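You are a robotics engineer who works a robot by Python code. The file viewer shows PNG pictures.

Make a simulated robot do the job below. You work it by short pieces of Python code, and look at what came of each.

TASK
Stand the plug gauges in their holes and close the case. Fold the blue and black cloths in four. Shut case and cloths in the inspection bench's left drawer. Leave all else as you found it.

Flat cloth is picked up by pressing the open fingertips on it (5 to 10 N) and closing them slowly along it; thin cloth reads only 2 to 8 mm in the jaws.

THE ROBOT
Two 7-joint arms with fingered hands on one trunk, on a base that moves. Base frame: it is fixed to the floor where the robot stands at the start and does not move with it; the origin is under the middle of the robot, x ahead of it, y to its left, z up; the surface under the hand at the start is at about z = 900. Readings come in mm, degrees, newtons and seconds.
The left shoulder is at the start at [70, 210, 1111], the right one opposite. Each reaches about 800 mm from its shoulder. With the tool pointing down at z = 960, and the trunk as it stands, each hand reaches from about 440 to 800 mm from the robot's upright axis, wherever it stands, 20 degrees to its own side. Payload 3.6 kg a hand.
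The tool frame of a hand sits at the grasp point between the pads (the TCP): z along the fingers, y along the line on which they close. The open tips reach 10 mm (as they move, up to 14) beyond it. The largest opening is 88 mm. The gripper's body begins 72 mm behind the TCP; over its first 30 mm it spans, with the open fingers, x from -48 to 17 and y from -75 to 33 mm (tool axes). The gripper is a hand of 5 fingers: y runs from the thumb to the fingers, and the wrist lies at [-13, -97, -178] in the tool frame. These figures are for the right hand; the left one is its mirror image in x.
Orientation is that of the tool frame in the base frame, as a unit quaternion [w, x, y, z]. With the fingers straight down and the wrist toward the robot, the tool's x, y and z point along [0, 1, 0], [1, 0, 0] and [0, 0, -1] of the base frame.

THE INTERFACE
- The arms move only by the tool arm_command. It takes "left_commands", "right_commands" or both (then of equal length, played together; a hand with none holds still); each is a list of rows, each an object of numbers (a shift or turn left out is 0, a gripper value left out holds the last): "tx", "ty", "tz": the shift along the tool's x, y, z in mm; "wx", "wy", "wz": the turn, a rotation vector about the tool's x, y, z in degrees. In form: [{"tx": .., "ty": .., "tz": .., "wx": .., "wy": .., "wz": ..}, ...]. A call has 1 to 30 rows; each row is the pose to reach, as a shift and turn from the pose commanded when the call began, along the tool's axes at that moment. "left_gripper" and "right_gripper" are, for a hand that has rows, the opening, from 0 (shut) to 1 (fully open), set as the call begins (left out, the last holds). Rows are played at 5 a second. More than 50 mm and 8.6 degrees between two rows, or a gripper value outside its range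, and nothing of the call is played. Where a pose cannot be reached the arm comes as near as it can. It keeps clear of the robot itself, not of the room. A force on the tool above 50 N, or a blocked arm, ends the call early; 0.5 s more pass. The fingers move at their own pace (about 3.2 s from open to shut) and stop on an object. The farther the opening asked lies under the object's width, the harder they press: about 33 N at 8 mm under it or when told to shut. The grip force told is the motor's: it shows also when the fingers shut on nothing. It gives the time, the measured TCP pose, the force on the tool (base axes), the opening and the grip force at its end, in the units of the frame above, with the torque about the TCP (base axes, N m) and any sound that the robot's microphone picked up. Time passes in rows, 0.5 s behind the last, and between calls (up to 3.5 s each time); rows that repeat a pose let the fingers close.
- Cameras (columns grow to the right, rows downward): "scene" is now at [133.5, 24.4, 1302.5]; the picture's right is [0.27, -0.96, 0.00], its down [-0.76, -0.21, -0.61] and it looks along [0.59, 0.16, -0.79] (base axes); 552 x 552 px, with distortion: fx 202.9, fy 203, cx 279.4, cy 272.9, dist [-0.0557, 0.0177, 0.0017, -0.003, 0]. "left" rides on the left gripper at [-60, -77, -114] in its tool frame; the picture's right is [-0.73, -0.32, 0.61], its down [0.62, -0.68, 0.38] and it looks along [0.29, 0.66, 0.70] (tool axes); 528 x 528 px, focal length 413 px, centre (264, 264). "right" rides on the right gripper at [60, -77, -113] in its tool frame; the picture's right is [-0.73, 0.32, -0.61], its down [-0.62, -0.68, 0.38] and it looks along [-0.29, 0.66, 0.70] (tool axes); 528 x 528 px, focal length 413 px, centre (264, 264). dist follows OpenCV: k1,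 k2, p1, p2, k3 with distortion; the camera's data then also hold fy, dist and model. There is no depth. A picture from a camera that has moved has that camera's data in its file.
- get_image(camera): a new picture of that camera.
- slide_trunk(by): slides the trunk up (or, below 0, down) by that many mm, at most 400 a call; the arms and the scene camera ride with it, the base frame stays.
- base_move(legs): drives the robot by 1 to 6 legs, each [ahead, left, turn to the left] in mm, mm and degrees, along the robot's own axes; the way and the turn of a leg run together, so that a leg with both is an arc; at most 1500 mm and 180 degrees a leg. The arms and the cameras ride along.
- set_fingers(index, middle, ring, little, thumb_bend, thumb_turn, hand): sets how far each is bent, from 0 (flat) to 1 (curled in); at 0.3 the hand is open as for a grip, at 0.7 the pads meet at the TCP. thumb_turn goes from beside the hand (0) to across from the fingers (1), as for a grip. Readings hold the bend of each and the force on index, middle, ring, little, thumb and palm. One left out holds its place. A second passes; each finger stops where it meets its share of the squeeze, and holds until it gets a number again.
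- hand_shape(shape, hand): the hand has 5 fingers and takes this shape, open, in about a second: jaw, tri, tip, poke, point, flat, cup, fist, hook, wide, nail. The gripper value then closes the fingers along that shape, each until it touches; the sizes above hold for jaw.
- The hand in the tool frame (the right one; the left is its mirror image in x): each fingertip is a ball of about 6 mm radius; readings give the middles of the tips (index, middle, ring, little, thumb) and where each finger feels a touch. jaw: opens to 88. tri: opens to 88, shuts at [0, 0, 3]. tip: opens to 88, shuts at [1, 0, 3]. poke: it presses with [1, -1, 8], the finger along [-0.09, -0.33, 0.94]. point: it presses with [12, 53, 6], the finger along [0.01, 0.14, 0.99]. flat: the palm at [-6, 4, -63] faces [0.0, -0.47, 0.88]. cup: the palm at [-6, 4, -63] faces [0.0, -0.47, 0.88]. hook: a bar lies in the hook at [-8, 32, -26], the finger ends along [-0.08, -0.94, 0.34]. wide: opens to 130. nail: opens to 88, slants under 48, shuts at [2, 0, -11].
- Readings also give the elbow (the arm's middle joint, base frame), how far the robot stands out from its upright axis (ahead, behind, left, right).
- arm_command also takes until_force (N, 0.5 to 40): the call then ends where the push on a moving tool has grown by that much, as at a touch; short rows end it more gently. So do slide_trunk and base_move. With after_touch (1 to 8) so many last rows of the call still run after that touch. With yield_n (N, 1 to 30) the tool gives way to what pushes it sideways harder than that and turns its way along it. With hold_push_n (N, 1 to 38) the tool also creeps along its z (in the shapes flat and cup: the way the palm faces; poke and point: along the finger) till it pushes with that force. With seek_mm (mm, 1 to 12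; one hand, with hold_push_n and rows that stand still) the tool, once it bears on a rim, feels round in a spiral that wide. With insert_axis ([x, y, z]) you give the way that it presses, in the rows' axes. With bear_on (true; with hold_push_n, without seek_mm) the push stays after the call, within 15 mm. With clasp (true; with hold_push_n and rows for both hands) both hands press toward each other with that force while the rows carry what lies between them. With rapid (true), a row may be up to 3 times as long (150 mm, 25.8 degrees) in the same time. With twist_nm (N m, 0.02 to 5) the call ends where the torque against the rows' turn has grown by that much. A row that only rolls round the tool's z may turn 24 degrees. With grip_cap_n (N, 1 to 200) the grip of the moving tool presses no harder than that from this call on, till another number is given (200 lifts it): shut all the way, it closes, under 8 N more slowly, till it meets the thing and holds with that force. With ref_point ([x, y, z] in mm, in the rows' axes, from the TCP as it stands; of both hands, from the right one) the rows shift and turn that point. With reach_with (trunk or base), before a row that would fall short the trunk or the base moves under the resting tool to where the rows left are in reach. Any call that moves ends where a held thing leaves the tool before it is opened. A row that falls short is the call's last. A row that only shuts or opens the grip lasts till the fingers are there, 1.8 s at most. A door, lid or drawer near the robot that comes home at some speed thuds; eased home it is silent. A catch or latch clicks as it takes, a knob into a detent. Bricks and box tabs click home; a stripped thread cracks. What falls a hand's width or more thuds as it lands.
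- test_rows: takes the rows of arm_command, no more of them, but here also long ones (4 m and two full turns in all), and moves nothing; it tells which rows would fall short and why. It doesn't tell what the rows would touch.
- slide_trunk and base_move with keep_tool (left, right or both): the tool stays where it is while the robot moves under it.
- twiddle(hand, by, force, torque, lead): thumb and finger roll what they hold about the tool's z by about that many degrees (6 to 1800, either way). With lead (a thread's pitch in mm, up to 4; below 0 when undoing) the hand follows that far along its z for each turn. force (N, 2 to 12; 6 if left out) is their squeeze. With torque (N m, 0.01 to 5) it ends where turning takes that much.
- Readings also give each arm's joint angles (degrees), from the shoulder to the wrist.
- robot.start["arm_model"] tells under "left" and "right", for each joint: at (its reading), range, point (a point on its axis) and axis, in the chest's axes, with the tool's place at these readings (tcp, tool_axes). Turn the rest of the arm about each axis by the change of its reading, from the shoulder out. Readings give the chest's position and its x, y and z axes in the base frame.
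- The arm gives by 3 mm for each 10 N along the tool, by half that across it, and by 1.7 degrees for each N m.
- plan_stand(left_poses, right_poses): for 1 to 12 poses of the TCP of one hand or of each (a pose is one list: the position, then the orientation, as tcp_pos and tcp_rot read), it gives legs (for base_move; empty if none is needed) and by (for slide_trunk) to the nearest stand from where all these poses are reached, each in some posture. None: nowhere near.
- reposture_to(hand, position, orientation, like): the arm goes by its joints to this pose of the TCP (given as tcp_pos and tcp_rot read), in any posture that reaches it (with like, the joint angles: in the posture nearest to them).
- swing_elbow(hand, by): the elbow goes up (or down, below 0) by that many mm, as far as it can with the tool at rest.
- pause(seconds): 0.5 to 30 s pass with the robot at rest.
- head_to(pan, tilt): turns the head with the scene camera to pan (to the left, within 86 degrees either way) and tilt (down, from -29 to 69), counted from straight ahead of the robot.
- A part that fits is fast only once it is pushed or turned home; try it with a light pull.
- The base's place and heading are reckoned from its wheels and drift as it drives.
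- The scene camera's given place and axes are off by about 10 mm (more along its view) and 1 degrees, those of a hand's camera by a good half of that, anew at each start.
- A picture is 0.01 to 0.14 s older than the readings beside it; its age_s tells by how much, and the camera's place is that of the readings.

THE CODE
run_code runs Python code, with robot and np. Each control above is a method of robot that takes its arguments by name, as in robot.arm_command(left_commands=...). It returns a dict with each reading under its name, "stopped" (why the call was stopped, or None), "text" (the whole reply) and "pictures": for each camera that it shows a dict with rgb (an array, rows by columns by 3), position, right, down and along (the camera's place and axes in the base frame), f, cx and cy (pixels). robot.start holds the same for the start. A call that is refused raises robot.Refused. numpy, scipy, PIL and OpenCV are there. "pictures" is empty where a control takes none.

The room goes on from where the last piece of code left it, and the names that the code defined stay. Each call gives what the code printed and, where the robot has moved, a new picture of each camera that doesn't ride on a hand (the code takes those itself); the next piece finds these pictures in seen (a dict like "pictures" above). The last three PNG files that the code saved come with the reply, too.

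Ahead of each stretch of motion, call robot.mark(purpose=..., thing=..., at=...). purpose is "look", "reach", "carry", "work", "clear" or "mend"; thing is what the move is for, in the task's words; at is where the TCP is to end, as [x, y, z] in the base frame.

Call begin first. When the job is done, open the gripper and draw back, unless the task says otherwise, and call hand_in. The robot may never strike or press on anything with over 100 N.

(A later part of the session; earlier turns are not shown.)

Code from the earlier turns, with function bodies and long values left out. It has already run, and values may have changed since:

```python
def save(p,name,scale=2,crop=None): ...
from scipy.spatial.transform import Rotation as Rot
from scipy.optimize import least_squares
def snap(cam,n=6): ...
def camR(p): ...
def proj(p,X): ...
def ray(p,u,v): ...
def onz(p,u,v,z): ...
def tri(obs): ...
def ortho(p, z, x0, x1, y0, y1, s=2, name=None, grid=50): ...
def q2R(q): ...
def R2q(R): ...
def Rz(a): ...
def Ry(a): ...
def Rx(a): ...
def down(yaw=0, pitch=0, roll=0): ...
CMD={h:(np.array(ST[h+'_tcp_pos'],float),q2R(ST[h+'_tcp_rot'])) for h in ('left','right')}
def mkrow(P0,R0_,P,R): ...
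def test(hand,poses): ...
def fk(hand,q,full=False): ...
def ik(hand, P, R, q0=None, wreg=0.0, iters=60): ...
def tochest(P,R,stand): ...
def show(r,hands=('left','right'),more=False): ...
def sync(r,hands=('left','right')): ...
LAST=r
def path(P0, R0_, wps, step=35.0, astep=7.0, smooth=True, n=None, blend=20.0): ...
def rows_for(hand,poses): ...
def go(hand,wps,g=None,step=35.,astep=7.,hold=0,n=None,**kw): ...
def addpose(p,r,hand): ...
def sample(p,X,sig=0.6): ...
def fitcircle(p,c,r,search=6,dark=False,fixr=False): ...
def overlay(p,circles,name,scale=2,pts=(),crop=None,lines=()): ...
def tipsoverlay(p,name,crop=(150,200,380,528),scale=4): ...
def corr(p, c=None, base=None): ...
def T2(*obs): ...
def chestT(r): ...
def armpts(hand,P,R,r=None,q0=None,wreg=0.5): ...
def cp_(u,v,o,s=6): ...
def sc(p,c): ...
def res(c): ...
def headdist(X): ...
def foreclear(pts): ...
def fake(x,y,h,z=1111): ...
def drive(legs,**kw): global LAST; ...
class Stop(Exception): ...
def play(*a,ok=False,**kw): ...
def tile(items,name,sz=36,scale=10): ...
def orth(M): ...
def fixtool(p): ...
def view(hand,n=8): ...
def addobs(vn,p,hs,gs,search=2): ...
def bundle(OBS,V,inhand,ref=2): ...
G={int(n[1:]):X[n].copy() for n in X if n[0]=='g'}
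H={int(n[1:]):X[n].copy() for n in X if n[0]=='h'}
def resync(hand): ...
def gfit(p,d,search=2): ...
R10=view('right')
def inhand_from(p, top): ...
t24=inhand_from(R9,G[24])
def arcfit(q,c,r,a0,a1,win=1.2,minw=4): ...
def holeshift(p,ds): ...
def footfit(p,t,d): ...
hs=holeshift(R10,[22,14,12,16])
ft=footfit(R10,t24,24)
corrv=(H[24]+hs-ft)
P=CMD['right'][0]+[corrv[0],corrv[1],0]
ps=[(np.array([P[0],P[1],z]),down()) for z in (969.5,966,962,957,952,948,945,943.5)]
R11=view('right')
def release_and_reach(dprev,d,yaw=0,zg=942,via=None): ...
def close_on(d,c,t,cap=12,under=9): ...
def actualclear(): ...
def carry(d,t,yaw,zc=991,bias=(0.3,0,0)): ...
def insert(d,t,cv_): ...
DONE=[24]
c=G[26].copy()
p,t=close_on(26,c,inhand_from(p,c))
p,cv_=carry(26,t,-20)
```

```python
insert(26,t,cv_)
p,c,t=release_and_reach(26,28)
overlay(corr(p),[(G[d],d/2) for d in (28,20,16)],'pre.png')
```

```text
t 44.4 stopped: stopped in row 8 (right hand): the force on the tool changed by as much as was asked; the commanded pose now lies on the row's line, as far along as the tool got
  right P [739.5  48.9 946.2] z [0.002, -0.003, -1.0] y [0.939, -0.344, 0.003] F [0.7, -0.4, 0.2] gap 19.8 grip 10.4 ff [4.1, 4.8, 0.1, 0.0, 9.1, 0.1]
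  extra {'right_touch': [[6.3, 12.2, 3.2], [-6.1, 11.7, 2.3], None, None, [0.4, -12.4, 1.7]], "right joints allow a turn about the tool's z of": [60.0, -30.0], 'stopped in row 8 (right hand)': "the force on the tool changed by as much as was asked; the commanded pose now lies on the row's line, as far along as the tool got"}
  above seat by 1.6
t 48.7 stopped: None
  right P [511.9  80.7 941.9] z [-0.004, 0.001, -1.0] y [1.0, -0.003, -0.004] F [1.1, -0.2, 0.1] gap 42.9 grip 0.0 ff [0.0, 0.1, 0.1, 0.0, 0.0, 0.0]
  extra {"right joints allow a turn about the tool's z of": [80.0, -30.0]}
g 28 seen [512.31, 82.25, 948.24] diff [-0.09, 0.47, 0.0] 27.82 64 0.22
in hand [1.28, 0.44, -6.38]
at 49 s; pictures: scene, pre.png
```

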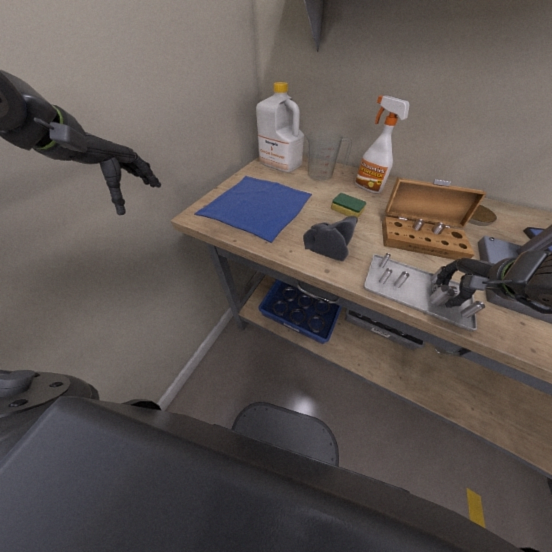

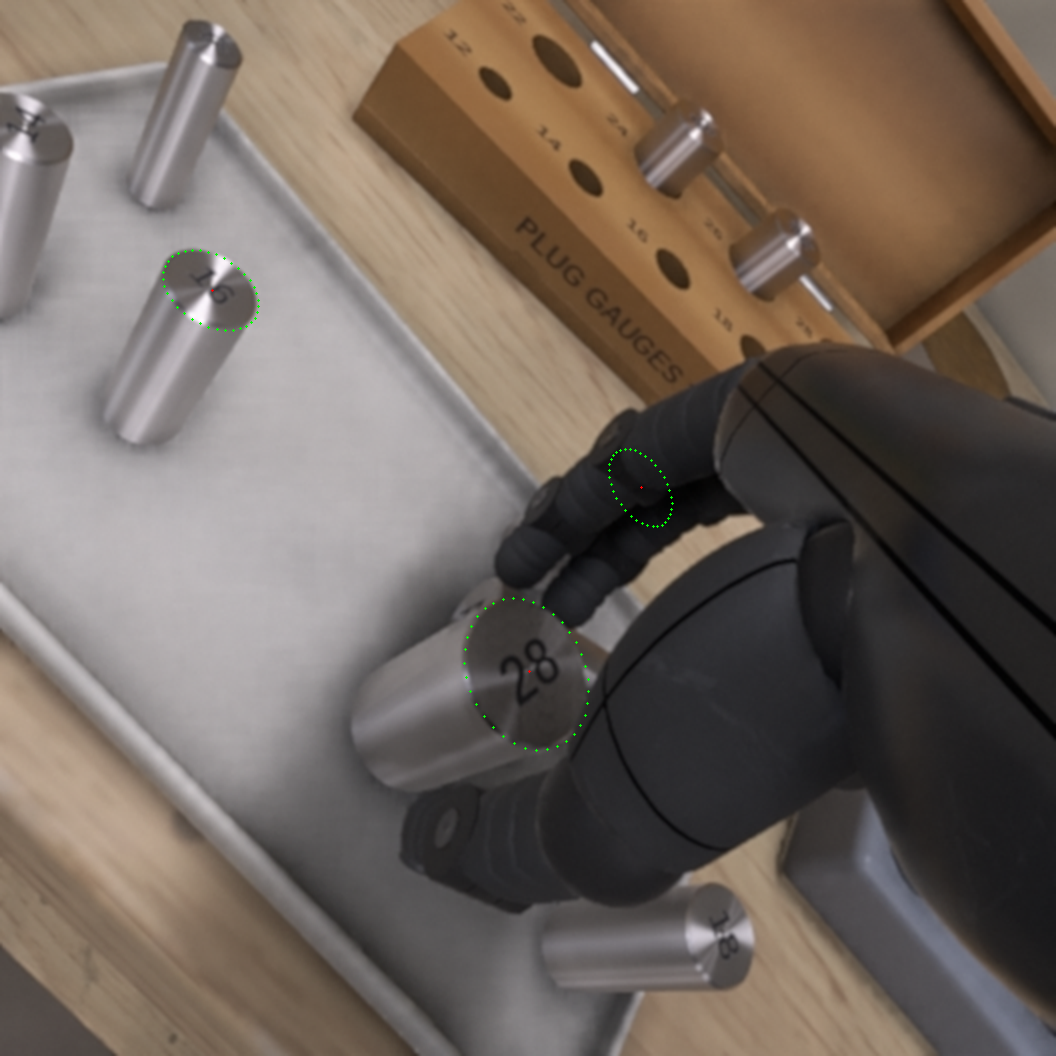

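```python
def close_on(d,c,t,cap=12,under=9):
    P,R=resync('right'); tgt=P+R@np.array([t[0]-0.2,t[1],0])
    r=play(right=[(tgt,R)]*2,rg=max(d-under,0)/88,grip_cap_n=cap,quiet=True); print('  gap',r['right_finger_gap'],'forces',r['right_finger forces'],'tips',r['right_fingertips'][0],r['right_fingertips'][1],r['right_fingertips'][4])
    p=view('right'); t=inhand_from(p,c); print('  in hand',t.round(2).tolist())
    overlay(corr(p),[(c,d/2),(c-[0,0,42],d/2)],'grip.png',4,crop=(140,250,340,450))
    tp=np.array(r['right_fingertips']); ff=r['right_finger forces']
    if abs(tp[0,1]-tp[1,1])>3 or min(ff[0],ff[1])<1.5: raise Stop('uneven grip')
    return p,t
c=(G[28]+c)/2; p,t=close_on(28,c,inhand_from(p,c))
p,cv_=carry(28,t,-28)
```

```text
gap 23.7 forces [4.7, 5.5, 0.0, 0.0, 10.2, 0.0] tips [7.8, 17.3, 2.7] [-8.0, 16.4, 3.4] [1.1, -16.7, 2.6]
  in hand [0.04, -0.19, -6.2]
t 53.8 stopped: None
  right P [738.9  -5.8 971.3] z [0.007, -0.003, -1.0] y [0.887, -0.461, 0.007] F [0.3, 0.1, -2.1] gap 23.5 grip 12.2 ff [4.6, 5.2, 0.0, 0.0, 9.8, 0.1]
  extra {'right_touch': [[5.6, 13.6, 1.9], [-5.8, 13.7, 2.7], None, None, [0.8, -13.0, 2.1]], "right joints allow a turn about the tool's z of": [50.0, -30.0]}
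  forearm clearance 80
  hole 18 [0.44, 0.51, 0.0] 18.94
  hole 20 [0.39, 0.53, 0.0] 20.79
  foot [738.9, -5.41, 935.44] vs grasp [0.16, 0.23, 0.0] 50 0.04
  correction [-0.35, -0.23, -0.0]
at 54 s; pictures: scene, grip.png, hover.png
```

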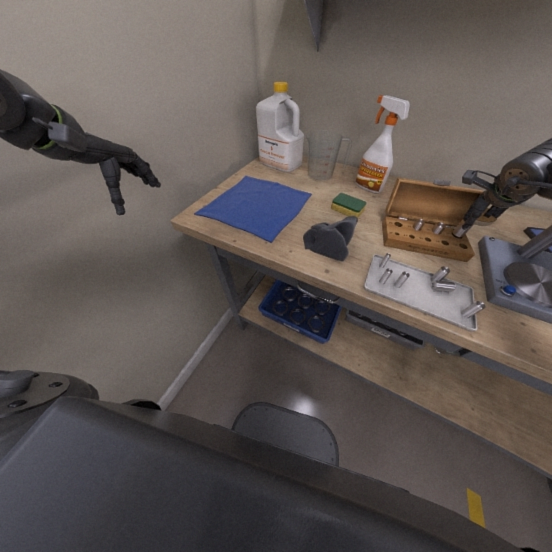

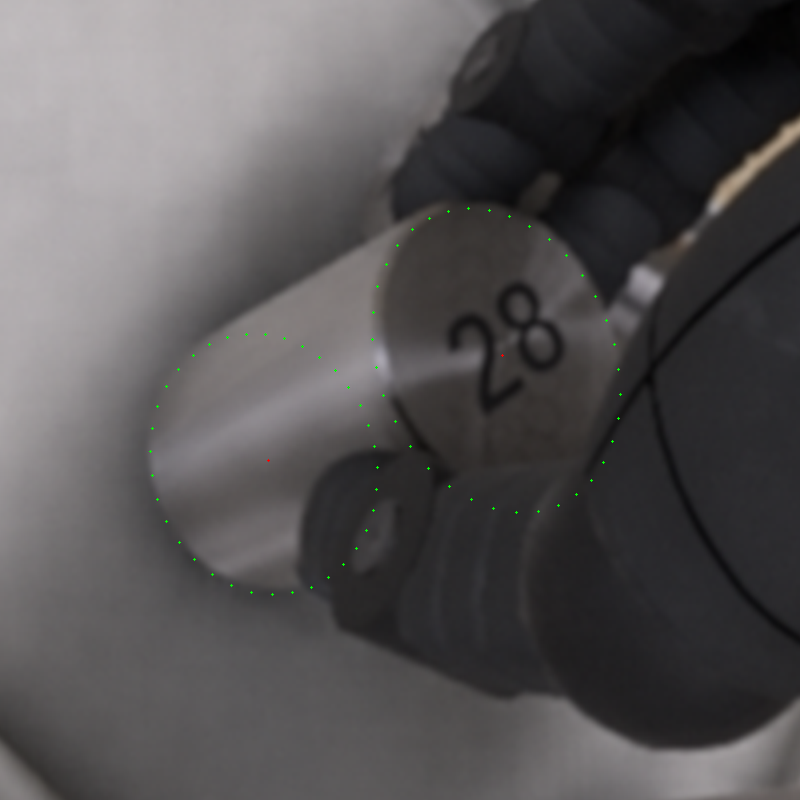

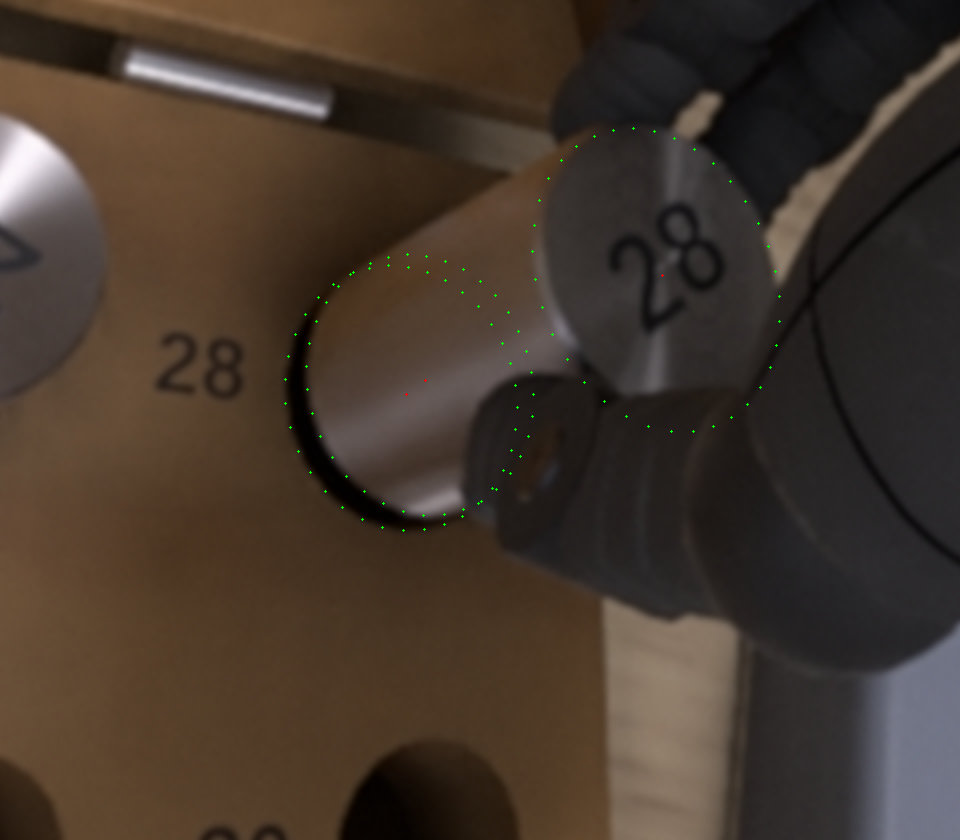

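```python
insert(28,t,cv_)
p,c,t=release_and_reach(28,20)
overlay(corr(p),[(G[d],d/2) for d in (20,16,18)],'pre.png')
```

```text
t 56.3 stopped: stopped in row 8 (right hand): the force on the tool changed by as much as was asked; the commanded pose now lies on the row's line, as far along as the tool got
  right P [738.9  -5.8 945.8] z [0.007, -0.003, -1.0] y [0.887, -0.461, 0.007] F [-0.1, -0.8, 0.2] gap 23.7 grip 12.0 ff [4.4, 5.7, 0.0, 0.0, 10.2, 0.0]
  extra {'right_touch': [[6.3, 13.6, 2.7], [-6.2, 14.2, 2.9], None, None, [-0.2, -13.1, 2.2]], "right joints allow a turn about the tool's z of": [50.0, -30.0], 'stopped in row 8 (right hand)': "the force on the tool changed by as much as was asked; the commanded pose now lies on the row's line, as far along as the tool got"}
  above seat by 1.1
t 60.4 stopped: None
  right P [572.6  73.1 941.8] z [0.0, 0.006, -1.0] y [1.0, -0.007, -0.0] F [0.8, -0.3, 0.5] gap 36.7 grip 0.1 ff [0.0, 0.0, 0.1, 0.0, 0.0, 0.0]
  extra {"right joints allow a turn about the tool's z of": [80.0, -30.0]}
g 20 seen [573.07, 73.32, 948.24] diff [0.01, 0.3, 0.0] 19.62 71 0.09
in hand [0.17, 0.51, -6.29]
at 60 s; pictures: scene, pre.png
```

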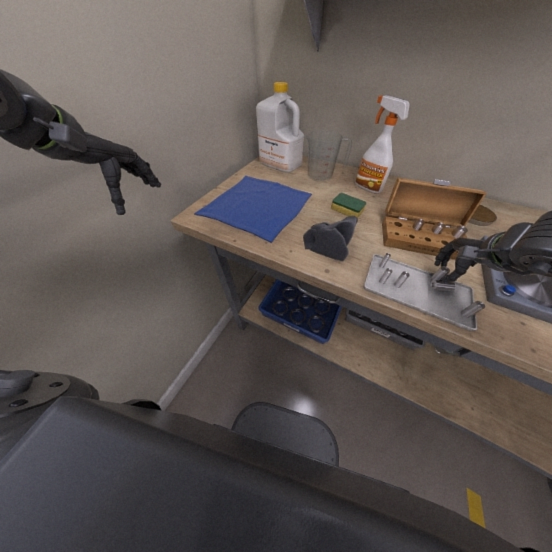

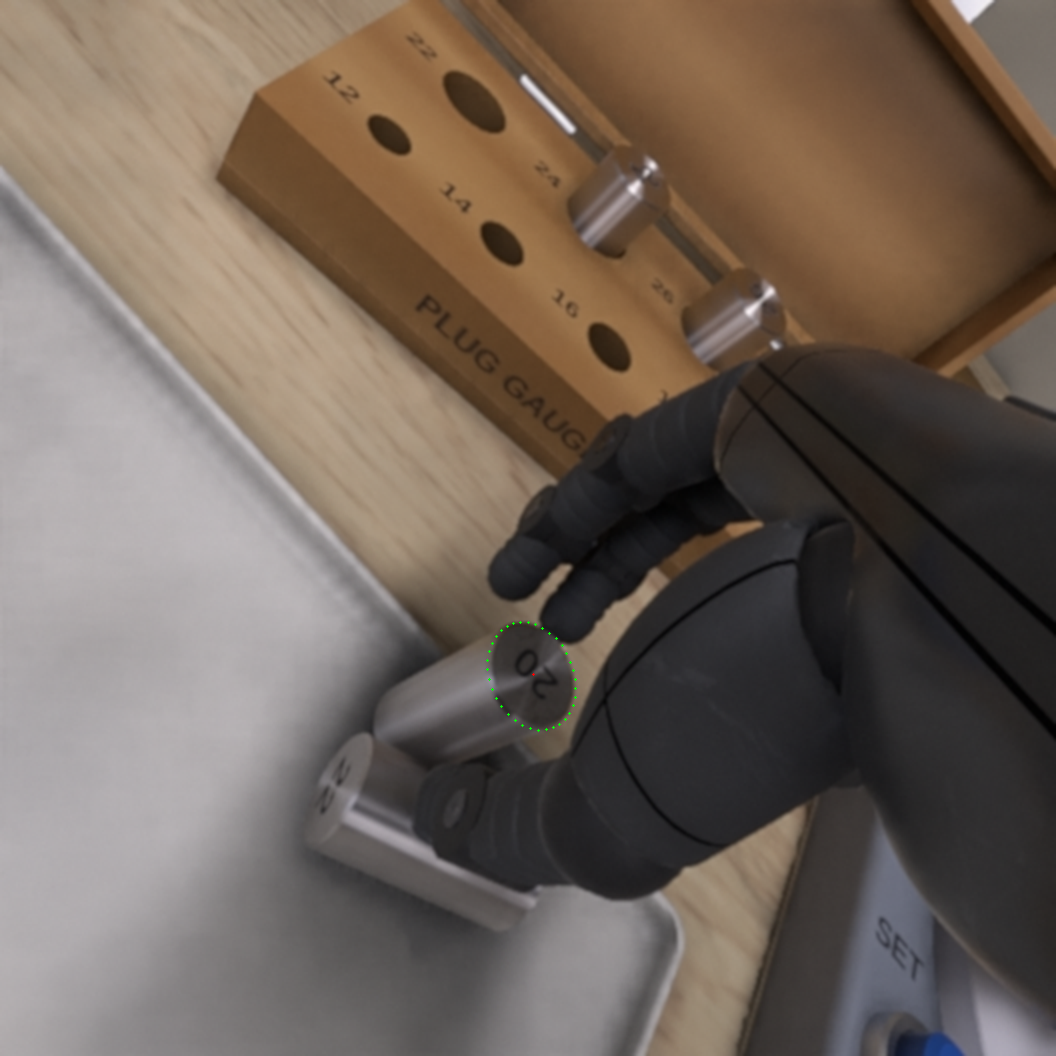

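```python
c=(G[20]+c)/2; p,t=close_on(20,c,inhand_from(p,c))
p,cv_=carry(20,t,-28,zc=984)
```

```text
gap 16.2 forces [4.2, 4.7, 0.0, 0.0, 9.5, 0.1] tips [6.0, 13.6, 3.4] [-7.1, 14.2, 3.2] [1.0, -11.2, 2.3]
  in hand [-0.5, -0.35, -5.52]
t 64.2 stopped: None
  right P [694.   -9.7 971.1] z [-0.008, -0.007, -1.0] y [0.885, -0.465, -0.003] F [0.2, -0.2, -0.8] gap 16.8 grip 12.2 ff [4.1, 5.4, 0.0, 0.0, 9.5, 0.1]
  extra {'right_touch': [[4.1, 9.8, 3.4], [-6.0, 11.3, 3.8], None, None, [-1.3, -7.9, 0.4]], "right joints allow a turn about the tool's z of": [50.0, -40.0]}
  forearm clearance 86
  hole 18 [0.63, 0.39, 0.0] 18.97
  foot [692.85, -10.85, 934.64] vs grasp [-0.83, -0.86, 0.0] 50 0.03
  correction [0.93, 1.36, -0.0]
at 64 s; pictures: scene, grip.png, hover.png
```

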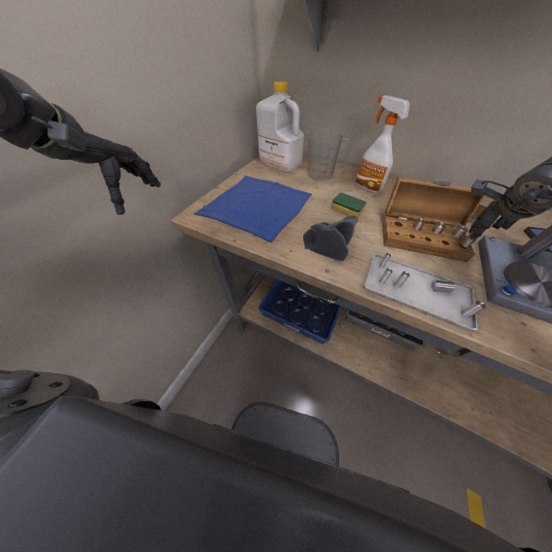

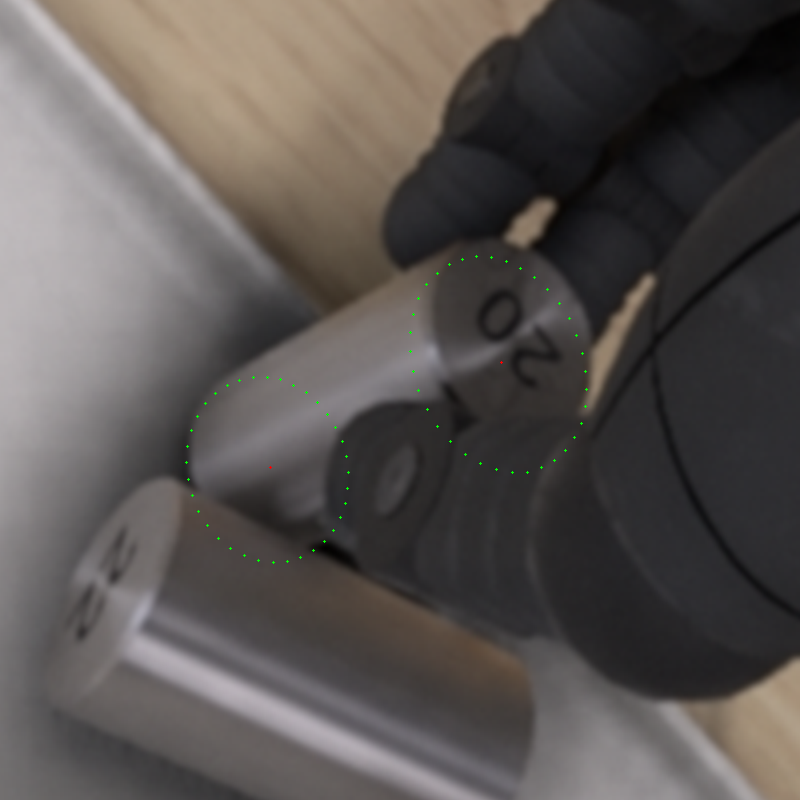

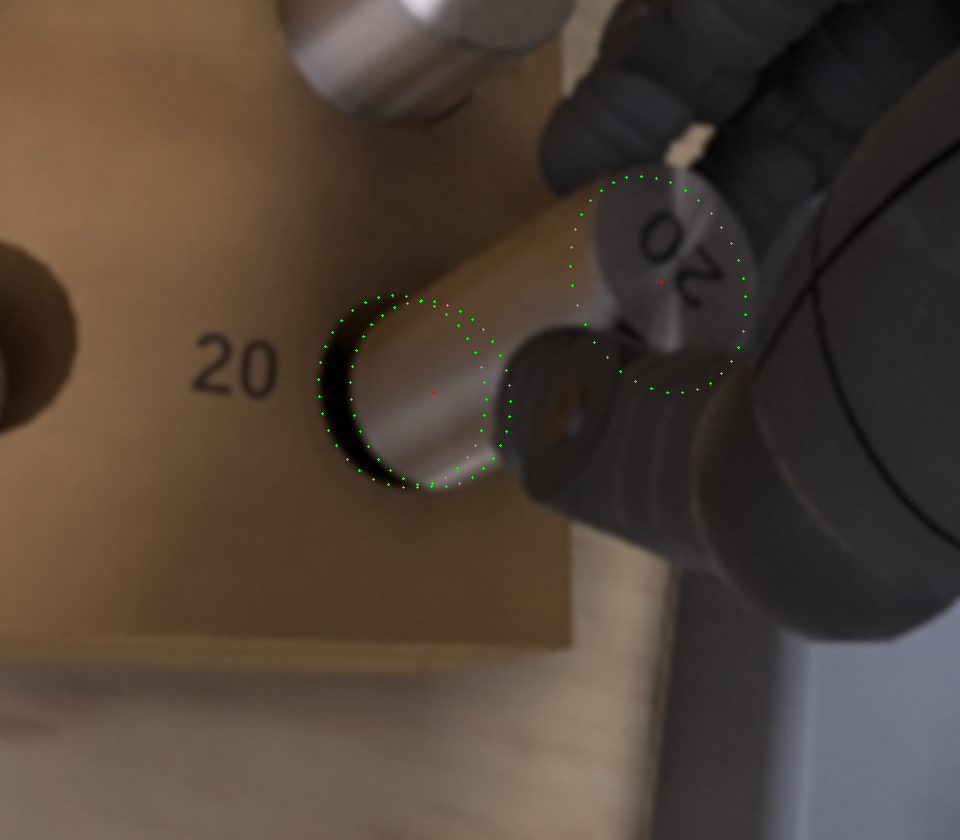

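```python
def topfit(p,t,d):
    q=corr(p); top=p['P']+p['R']@t
    yaw=np.degrees(np.arctan2(p['R'][1,1],p['R'][0,1]))
    th=np.radians(np.arange(-95,135,5.)+yaw); D=np.stack([np.cos(th),np.sin(th),0*th],1); r=d/2-0.2
    def score(cc):
        g=np.linalg.norm(sample(q,cc+D*(r+.4))-sample(q,cc+D*(r-.4)),axis=-1); return np.sum(np.sqrt(np.nan_to_num(g)))
    b=max((score(top+[dx,dy,0]),dx,dy) for dx in np.arange(-3,3.1,.25) for dy in np.arange(-3,3.1,.25))
    c=top+[b[1],b[2],0]; print('  top',c.round(2).tolist(),'vs grasp',(c-top).round(2).tolist()); return c
def plan_insert(p,t,d):
    free=[k for k in H if k not in DONE and k!=d]
    hs=holeshift(p,free); ft=footfit(p,t,d); tp=topfit(p,t,d)
    ax=(tp-ft)/np.linalg.norm(tp-ft); w=np.cross(ax,[0,0,1.]); ang=np.degrees(np.linalg.norm(w))
    Rc=Rot.from_rotvec(w if ang>1.0 else w*0).as_matrix()
    hole=H[d]+hs; P=np.array([hole[0],hole[1],ft[2]])+Rc@(p['P']-ft)
    print('  lean',round(ang,1),'shift',(P-p['P']).round(2).tolist())
    overlay(corr(p),[(tp,d/2),(ft,d/2),(hole,d/2+.45)],'hover.png',4,crop=(100,270,340,480))
    return P,Rc@p['R']
def insert(d,t,PR):
    resync('right'); P,R=PR; zb=H[d][2]-22+42+t[2]
    zs=[P[2]-0.7,P[2]-2.5,P[2]-5.5,P[2]-9,P[2]-14,P[2]-19,zb+3,zb,zb-1.8]
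    r=play(right=[(np.array([P[0],P[1],z]),R) for z in zs],until_force=4,ok=True)
    print('  above seat by',round(r['right_tcp_pos'][2]-zb,1))
    if r['right_tcp_pos'][2]-zb>2.8: 
        p=view('right'); save(p,'stuck.png',4,(70,250,340,500)); raise Stop('not home')
    DONE.append(d)
PR=plan_insert(p,t,20)
```

```text
hole 18 [0.63, 0.39, 0.0] 18.97
  foot [692.85, -10.85, 934.64] vs grasp [-0.83, -0.86, 0.0] 50 0.03
  top [695.42, -11.99, 976.64] vs grasp [1.75, -2.0, 0.0]
  lean 3.8 shift [-1.31, 2.35, -0.03]
at 64 s; pictures: hover.png
```

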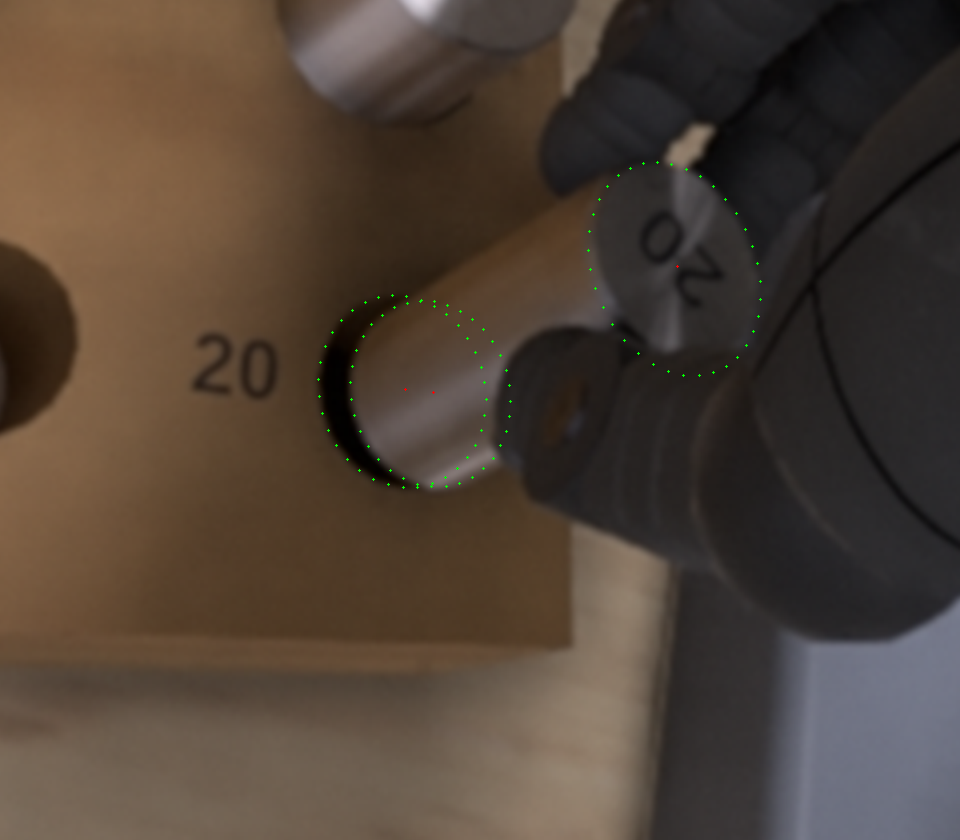

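```python
def release_and_reach(dprev,d,yaw=0,zg=942,op=8):
    P,R=CMD['right']
    robot.mark(purpose='clear',thing='plug gauge %d'%dprev,at=[float(P[0]),float(P[1]),975])
    play(right=[(P,R)],rg=(dprev+op)/88,quiet=True)
    P,R=resync('right')
    T=np.array([G[d][0]+0.3,G[d][1]-0.2,zg]); Rg=down(yaw)
    robot.mark(purpose='reach',thing='plug gauge %d'%d,at=T.round().tolist())
    dirn=(T-P)*[1,1,0]; dirn/=np.linalg.norm(dirn)
    r=go('right',[(P+[0,0,20],R),(P*[1,1,0]+dirn*22+[0,0,978],R),(T*[1,1,0]-dirn*22+[0,0,978],Rg),(T+[0,0,21],Rg),(T,Rg)],g=(d+13)/88,step=32)
    p=view('right'); c,rr=gfit(p,d); t=inhand_from(p,c); print('in hand',t.round(2).tolist())
    overlay(corr(p),[(c,d/2),(c-[0,0,42],d/2)],'pre.png')
    return p,c,t
insert(20,t,PR)
p,c,t=release_and_reach(20,18)
```

```text
t 66.4 stopped: None
  right P [692.7  -7.5 945.6] z [0.061, -0.031, -0.998] y [0.882, -0.466, 0.068] F [0.5, -1.0, 3.0] gap 16.6 grip 11.6 ff [4.4, 6.0, 0.1, 0.1, 9.9, 0.1]
  extra {'right_touch': [[4.2, 10.2, 2.8], [-5.6, 11.6, 3.4], None, None, [-0.8, -8.4, 0.9]], "right joints allow a turn about the tool's z of": [60.0, -40.0]}
  above seat by 0.2
t 71.3 stopped: None
  right P [492.9  24.4 939.3] z [0.0, -0.003, -1.0] y [1.0, 0.003, -0.0] F [0.9, -0.1, 0.5] gap 33.1 grip 0.0 ff [0.0, 0.0, 0.0, 0.0, 0.0, 0.0]
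  extra {"right joints allow a turn about the tool's z of": [40.0, -30.0]}
g 18 seen [492.77, 24.68, 948.24] diff [0.13, 0.06, 0.0] 17.43 70 0.12
in hand [0.23, 0.02, -8.95]
at 71 s; pictures: scene, pre.png
```

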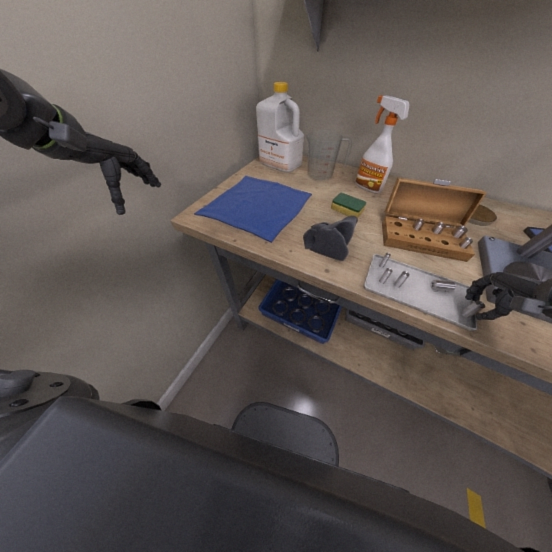

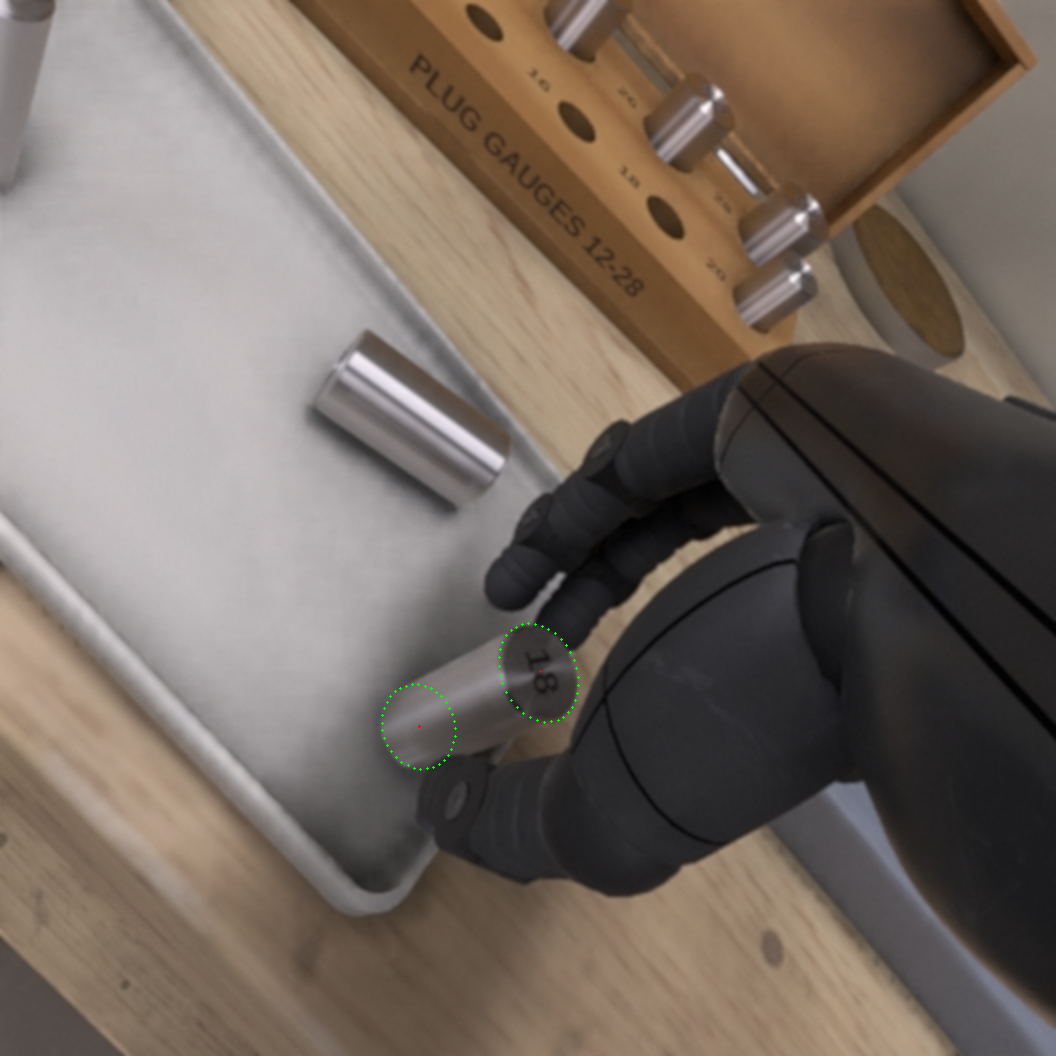

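```python
def close_on(d,c,t,cap=12,under=9,yb=1.0):
    P,R=resync('right'); tgt=P+R@np.array([t[0]-0.2,t[1]-yb,t[2]+6.2])
    r=play(right=[(tgt,R)]*2,rg=max(d-under,0)/88,grip_cap_n=cap,quiet=True); print('  gap',r['right_finger_gap'],'forces',r['right_finger forces'],'tips',r['right_fingertips'][0],r['right_fingertips'][1],r['right_fingertips'][4])
    p=view('right'); t=inhand_from(p,c); print('  in hand',t.round(2).tolist())
    overlay(corr(p),[(c,d/2),(c-[0,0,42],d/2)],'grip.png',4,crop=(140,250,340,450))
    tp=np.array(r['right_fingertips']); ff=r['right_finger forces']
    if abs(tp[0,1]-tp[1,1])>3 or min(ff[0],ff[1])<1.5: raise Stop('uneven grip')
    return p,t
def carry(d,t,yaw,zc=984,bias=(0.3,0,0)):
    P,R=resync('right'); Rh=down(yaw)
    foot=t+np.array([0,0,42.])
    T=H[d]+[0,0,4.0]-Rh@foot+np.array(bias)
    robot.mark(purpose='carry',thing='plug gauge %d'%d,at=(T-[0,0,26]).round().tolist())
    dirn=(T-P)*[1,1,0]; dirn/=np.linalg.norm(dirn)
    r=go('right',[(P+[0,0,25],R),(P*[1,1,0]+dirn*14+[0,0,zc],R),(T*[1,1,0]-dirn*20+[0,0,zc],Rh),(T+[0,0,8],Rh),(T,Rh)],step=30)
    p=view('right'); print('  forearm clearance',actualclear())
    return p,plan_insert(p,t,d)
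R18=p
p,t=close_on(18,c,t)
p,PR=carry(18,t,-20)
```

```text
gap 15.0 forces [0.3, 0.9, 0.0, 0.1, 0.8, 0.0] tips [7.7, 11.9, 3.6] [-6.7, 12.1, 3.9] [-0.9, -15.2, 2.2]
  in hand [-0.0, 0.72, -6.34]
Traceback (most recent call last):
  File "code37", line 20, in <module>
    p,t=close_on(18,c,t)
        ~~~~~~~~^^^^^^^^
  File "code37", line 8, in close_on
    if abs(tp[0,1]-tp[1,1])>3 or min(ff[0],ff[1])<1.5: raise Stop('uneven grip')
                                                       ^^^^^^^^^^^^^^^^^^^^^^^^^
Stop: uneven grip
at 72 s; pictures: scene, grip.png
```

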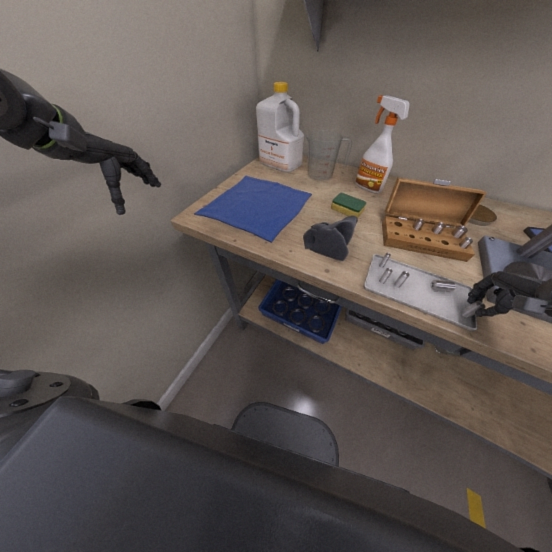

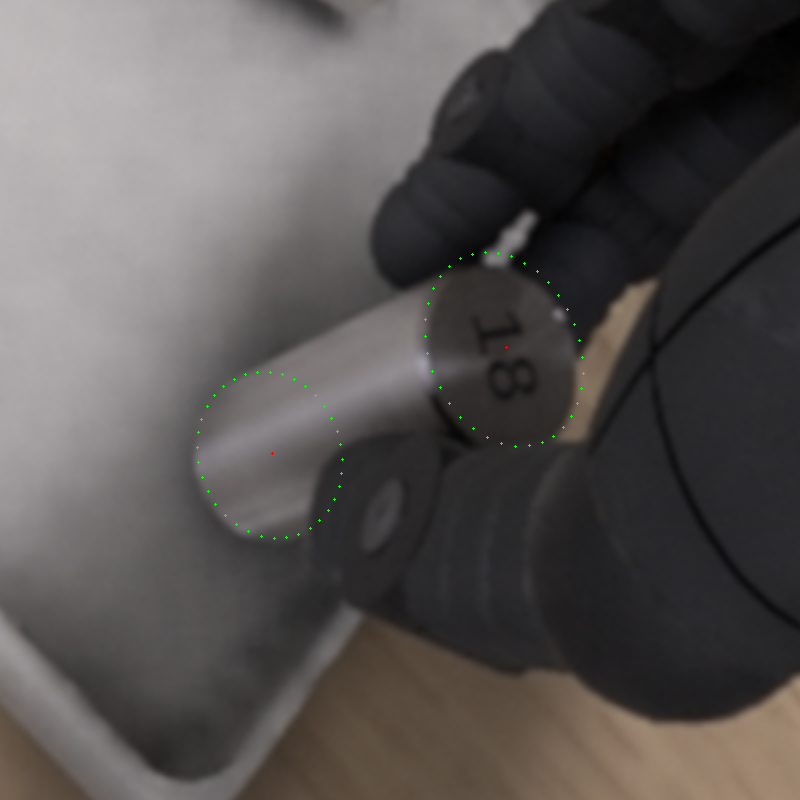

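```python
r=robot.pause(seconds=0.5); LAST=r; show(r,['right'],True)
ff=r['right_finger forces']; assert min(ff[0],ff[1])>1.5
p=view('right'); t=inhand_from(p,c); overlay(corr(p),[(c,9),(c-[0,0,42],9)],'grip.png',4,crop=(140,250,340,450))
p,PR=carry(18,t,-20)
```

```text
t 72.9 stopped: None
  right P [491.9  24.6 941.4] z [0.0, -0.003, -1.0] y [1.0, 0.003, -0.0] F [0.7, -0.3, -0.7] gap 14.6 grip 12.4 ff [4.1, 4.6, 0.0, 0.0, 9.0, 0.0]
   q [122.8, 86.6, -121.4, 134.4, -116.8, 65.5, -126.5] elbow [174.0, -182.0, 1120.0] tips [[8.1, 9.6, 3.0], [-8.0, 11.8, 3.4], [-20.8, -6.0, -49.4], [-30.4, -6.2, -54.0], [-0.3, -11.2, 2.1]] bend [0.66, 0.66, 0.97, 0.98, 0.63, 1.0] T [0.07, 0.05, 0.02]
  extra {'left_mean force': [0.19, 0.24, 0.32], 'right_mean force': [0.81, -0.3, -0.61], 'right_touch': [[4.7, 6.4, 3.5], [-6.4, 8.5, 2.9], None, None, [1.0, -7.5, 1.1]]}
t 75.5 stopped: None
  right P [692.8  36.1 971.2] z [0.0, 0.0, -1.0] y [0.94, -0.341, 0.0] F [0.8, -0.1, -1.0] gap 13.5 grip 12.4 ff [4.7, 5.9, 0.1, 0.1, 9.7, 0.0]
  extra {'right_touch': [[4.8, 6.6, 3.0], [-6.4, 8.4, 3.2], None, None, [0.7, -8.2, 2.0]], "right joints allow a turn about the tool's z of": [60.0, -40.0]}
  forearm clearance 106
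  hole 16 [0.3, 0.45, 0.0] 16.95
  foot [692.22, 37.02, 935.95] vs grasp [-1.38, 1.09, 0.0] 50 0.03
  top [692.85, 35.93, 977.95] vs grasp [-0.75, 0.0, 0.0]
  lean 1.7 shift [1.01, 0.44, 0.02]
at 75 s; pictures: scene, grip.png, hover.png
```

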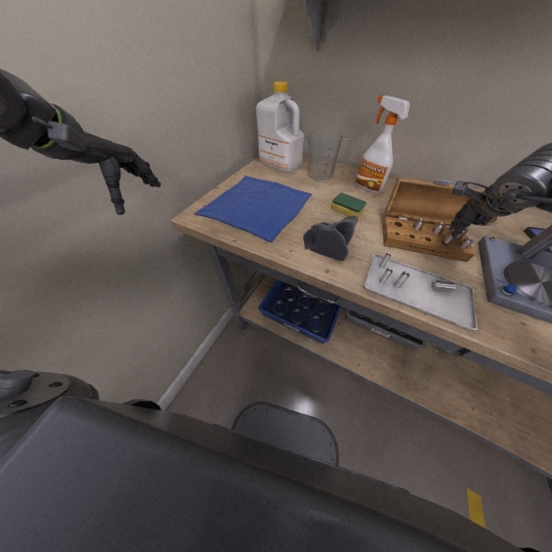

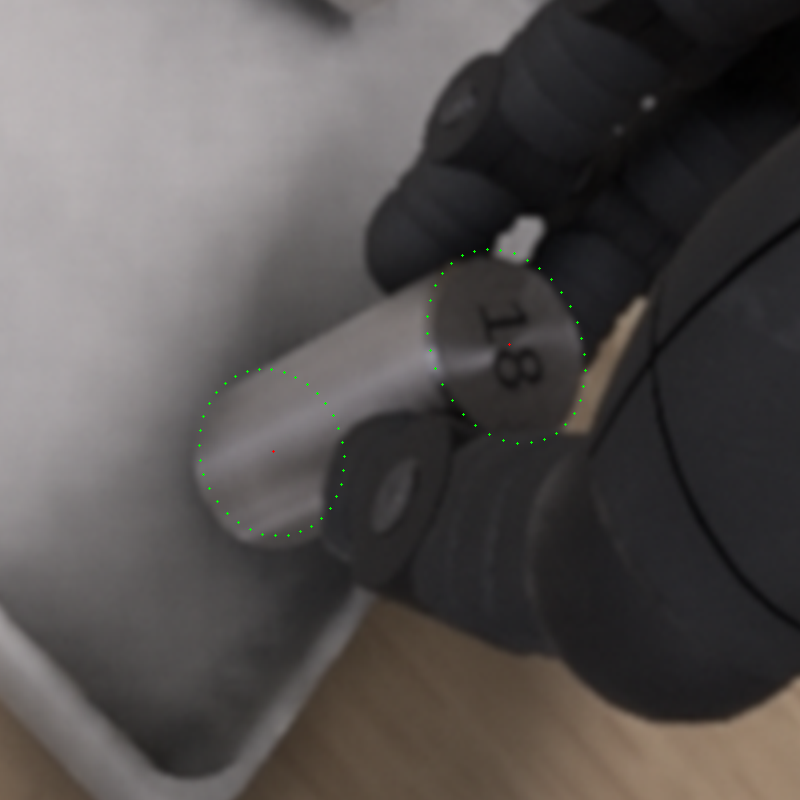

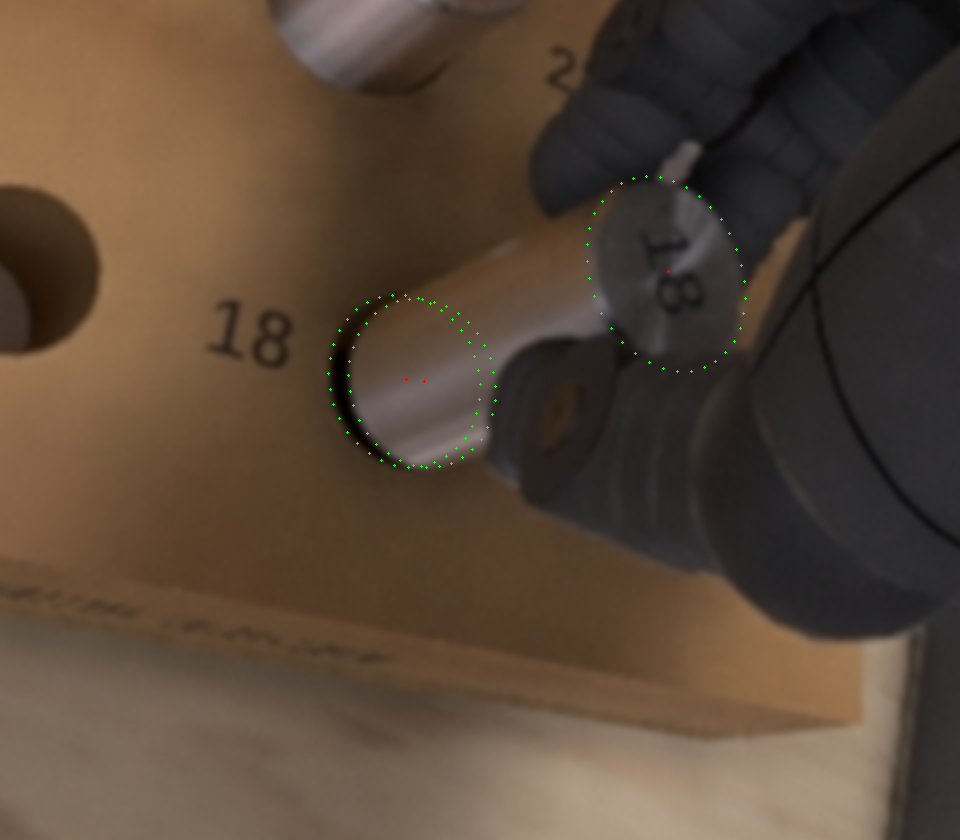

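```python
def release_and_reach(dprev,d,yaw=0,zg=942,op=8):
    P,R=CMD['right']
    robot.mark(purpose='clear',thing='plug gauge %d'%dprev,at=[float(P[0]),float(P[1]),975])
    play(right=[(P,R)],rg=(dprev+op)/88,quiet=True)
    T=np.array([G[d][0]+0.2,G[d][1]-0.2,zg]); Rg=down(yaw)
    robot.mark(purpose='reach',thing='plug gauge %d'%d,at=T.round().tolist())
    dirn=(T-P)*[1,1,0]; dirn/=np.linalg.norm(dirn)
    r=go('right',[(P+[0,0,20],R),(P*[1,1,0]+dirn*22+[0,0,978],R),(T*[1,1,0]-dirn*22+[0,0,978],Rg),(T+[0,0,21],Rg),(T,Rg)],g=(d+13)/88,step=32)
    p=view('right'); c,rr=gfit(p,d); t=inhand_from(p,c); print('in hand',t.round(2).tolist())
    overlay(corr(p),[(c,d/2),(c-[0,0,42],d/2)],'pre.png')
    return p,c,t
def close_on(d,c,t,cap=12,under=9,yb=0.5,n=4):
    P,R=resync('right'); tgt=P+R@np.array([t[0]-0.2,t[1]-yb,t[2]+6.2])
    r=play(right=[(tgt,R)]*n,rg=max(d-under,0)/88,grip_cap_n=cap,quiet=True); print('  gap',r['right_finger_gap'],'forces',r['right_finger forces'],'tips',r['right_fingertips'][0],r['right_fingertips'][1],r['right_fingertips'][4])
    p=view('right'); t=inhand_from(p,c); print('  in hand',t.round(2).tolist())
    overlay(corr(p),[(c,d/2),(c-[0,0,42],d/2)],'grip.png',4,crop=(140,250,340,450))
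    tp=np.array(r['right_fingertips']); ff=r['right_finger forces']
    if abs(tp[0,1]-tp[1,1])>3.5 or min(ff[0],ff[1])<1.0: raise Stop('uneven grip')
    return p,t
insert(18,t,PR)
p,c,t=release_and_reach(18,16)
```

```text
t 78.0 stopped: stopped in row 9 (right hand): the force on the tool changed by as much as was asked; the commanded pose now lies on the row's line, as far along as the tool got
  right P [694.4  36.8 945.3] z [0.017, -0.025, -1.0] y [0.939, -0.342, 0.025] F [0.2, -0.3, 1.1] gap 13.5 grip 11.5 ff [4.8, 6.3, 0.0, 0.0, 10.0, 0.1]
  extra {'right_touch': [[5.3, 7.1, 3.5], [-6.0, 8.7, 2.8], None, None, [-0.7, -8.1, 2.5]], "right joints allow a turn about the tool's z of": [60.0, -40.0], 'stopped in row 9 (right hand)': "the force on the tool changed by as much as was asked; the commanded pose now lies on the row's line, as far along as the tool got"}
  above seat by 1.2
t 82.2 stopped: None
  right P [534.5 165.3 941.5] z [0.001, -0.004, -1.0] y [1.0, -0.003, 0.001] F [0.4, 0.0, -0.6] gap 26.5 grip 0.1 ff [0.1, 0.0, 0.0, 0.0, 0.0, 0.0]
  extra {"right joints allow a turn about the tool's z of": [100.0, -50.0]}
g 16 seen [534.49, 165.34, 948.24] diff [0.4, 0.02, 0.0] 15.24 72 0.18
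in hand [-0.11, -0.09, -6.77]
at 82 s; pictures: scene, pre.png
```

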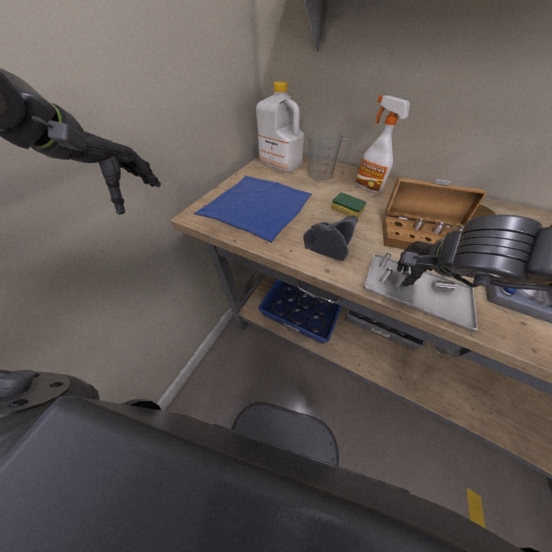

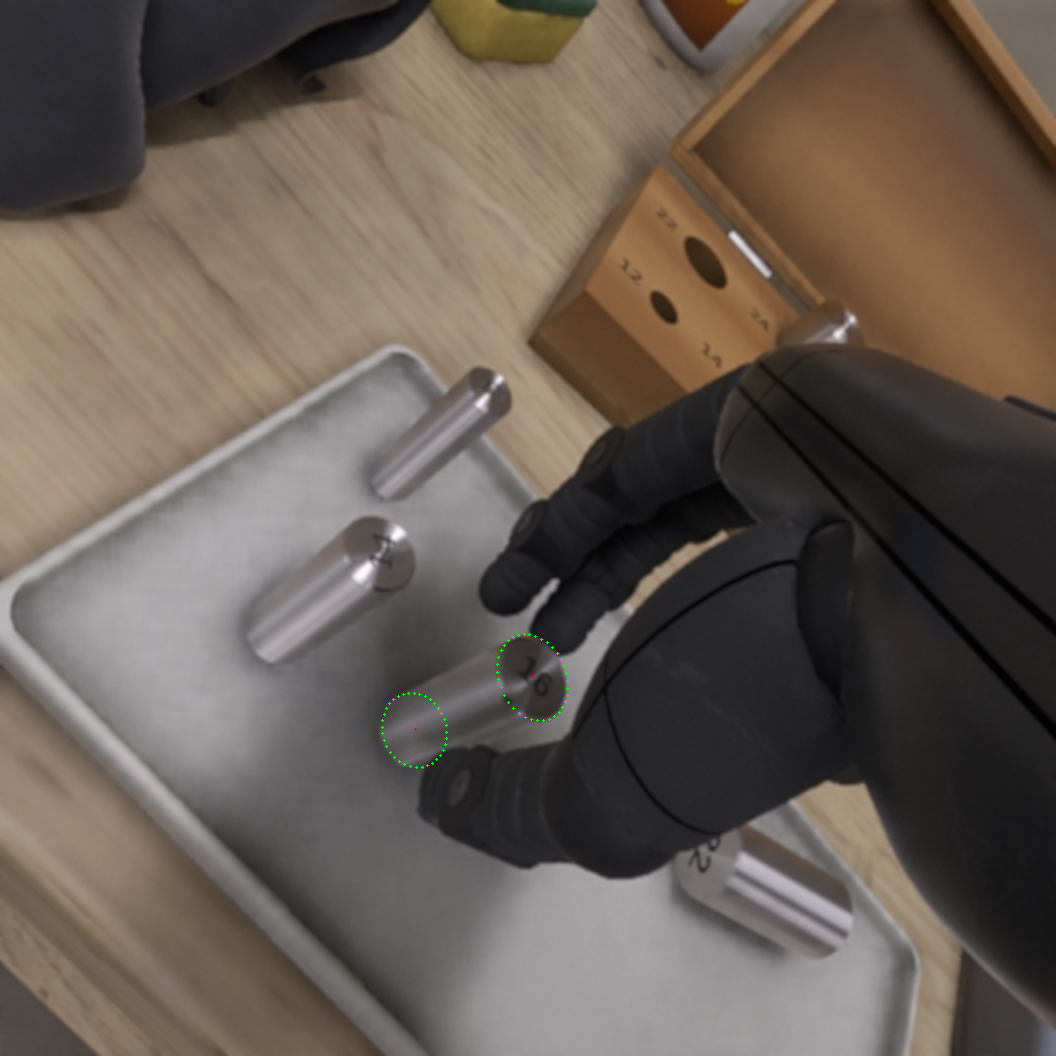

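```python
c=(G[16]+c)/2; p,t=close_on(16,c,inhand_from(p,c),cap=8,under=8)
p,PR=carry(16,t,-8)
```

```text
gap 10.3 forces [3.2, 4.6, 0.0, 0.0, 7.2, 0.0] tips [6.9, 8.5, 3.9] [-8.7, 10.8, 2.2] [-0.5, -11.3, 2.1]
  in hand [-0.08, 0.85, -6.53]
t 86.1 stopped: None
  right P [692.7  79.3 970.7] z [0.0, 0.003, -1.0] y [0.99, -0.14, -0.0] F [0.6, 0.1, -0.6] gap 8.6 grip 6.4 ff [2.4, 3.9, 0.0, 0.0, 5.6, 0.0]
  extra {'right_touch': [[5.1, 6.6, 2.7], [-5.1, 6.7, 2.5], None, None, [-0.8, -7.0, 2.5]], "right joints allow a turn about the tool's z of": [70.0, -30.0]}
  forearm clearance 120
  hole 14 [-0.01, 0.33, 0.0] 14.91
  hole 22 [-0.0, 0.26, 0.0] 22.86
  foot [691.96, 79.37, 935.17] vs grasp [-1.55, 0.24, 0.0] 49 0.05
  top [692.5, 78.63, 977.17] vs grasp [-1.0, -0.5, 0.0]
  lean 1.3 shift [1.35, 1.63, 0.0]
at 86 s; pictures: scene, grip.png, hover.png
```

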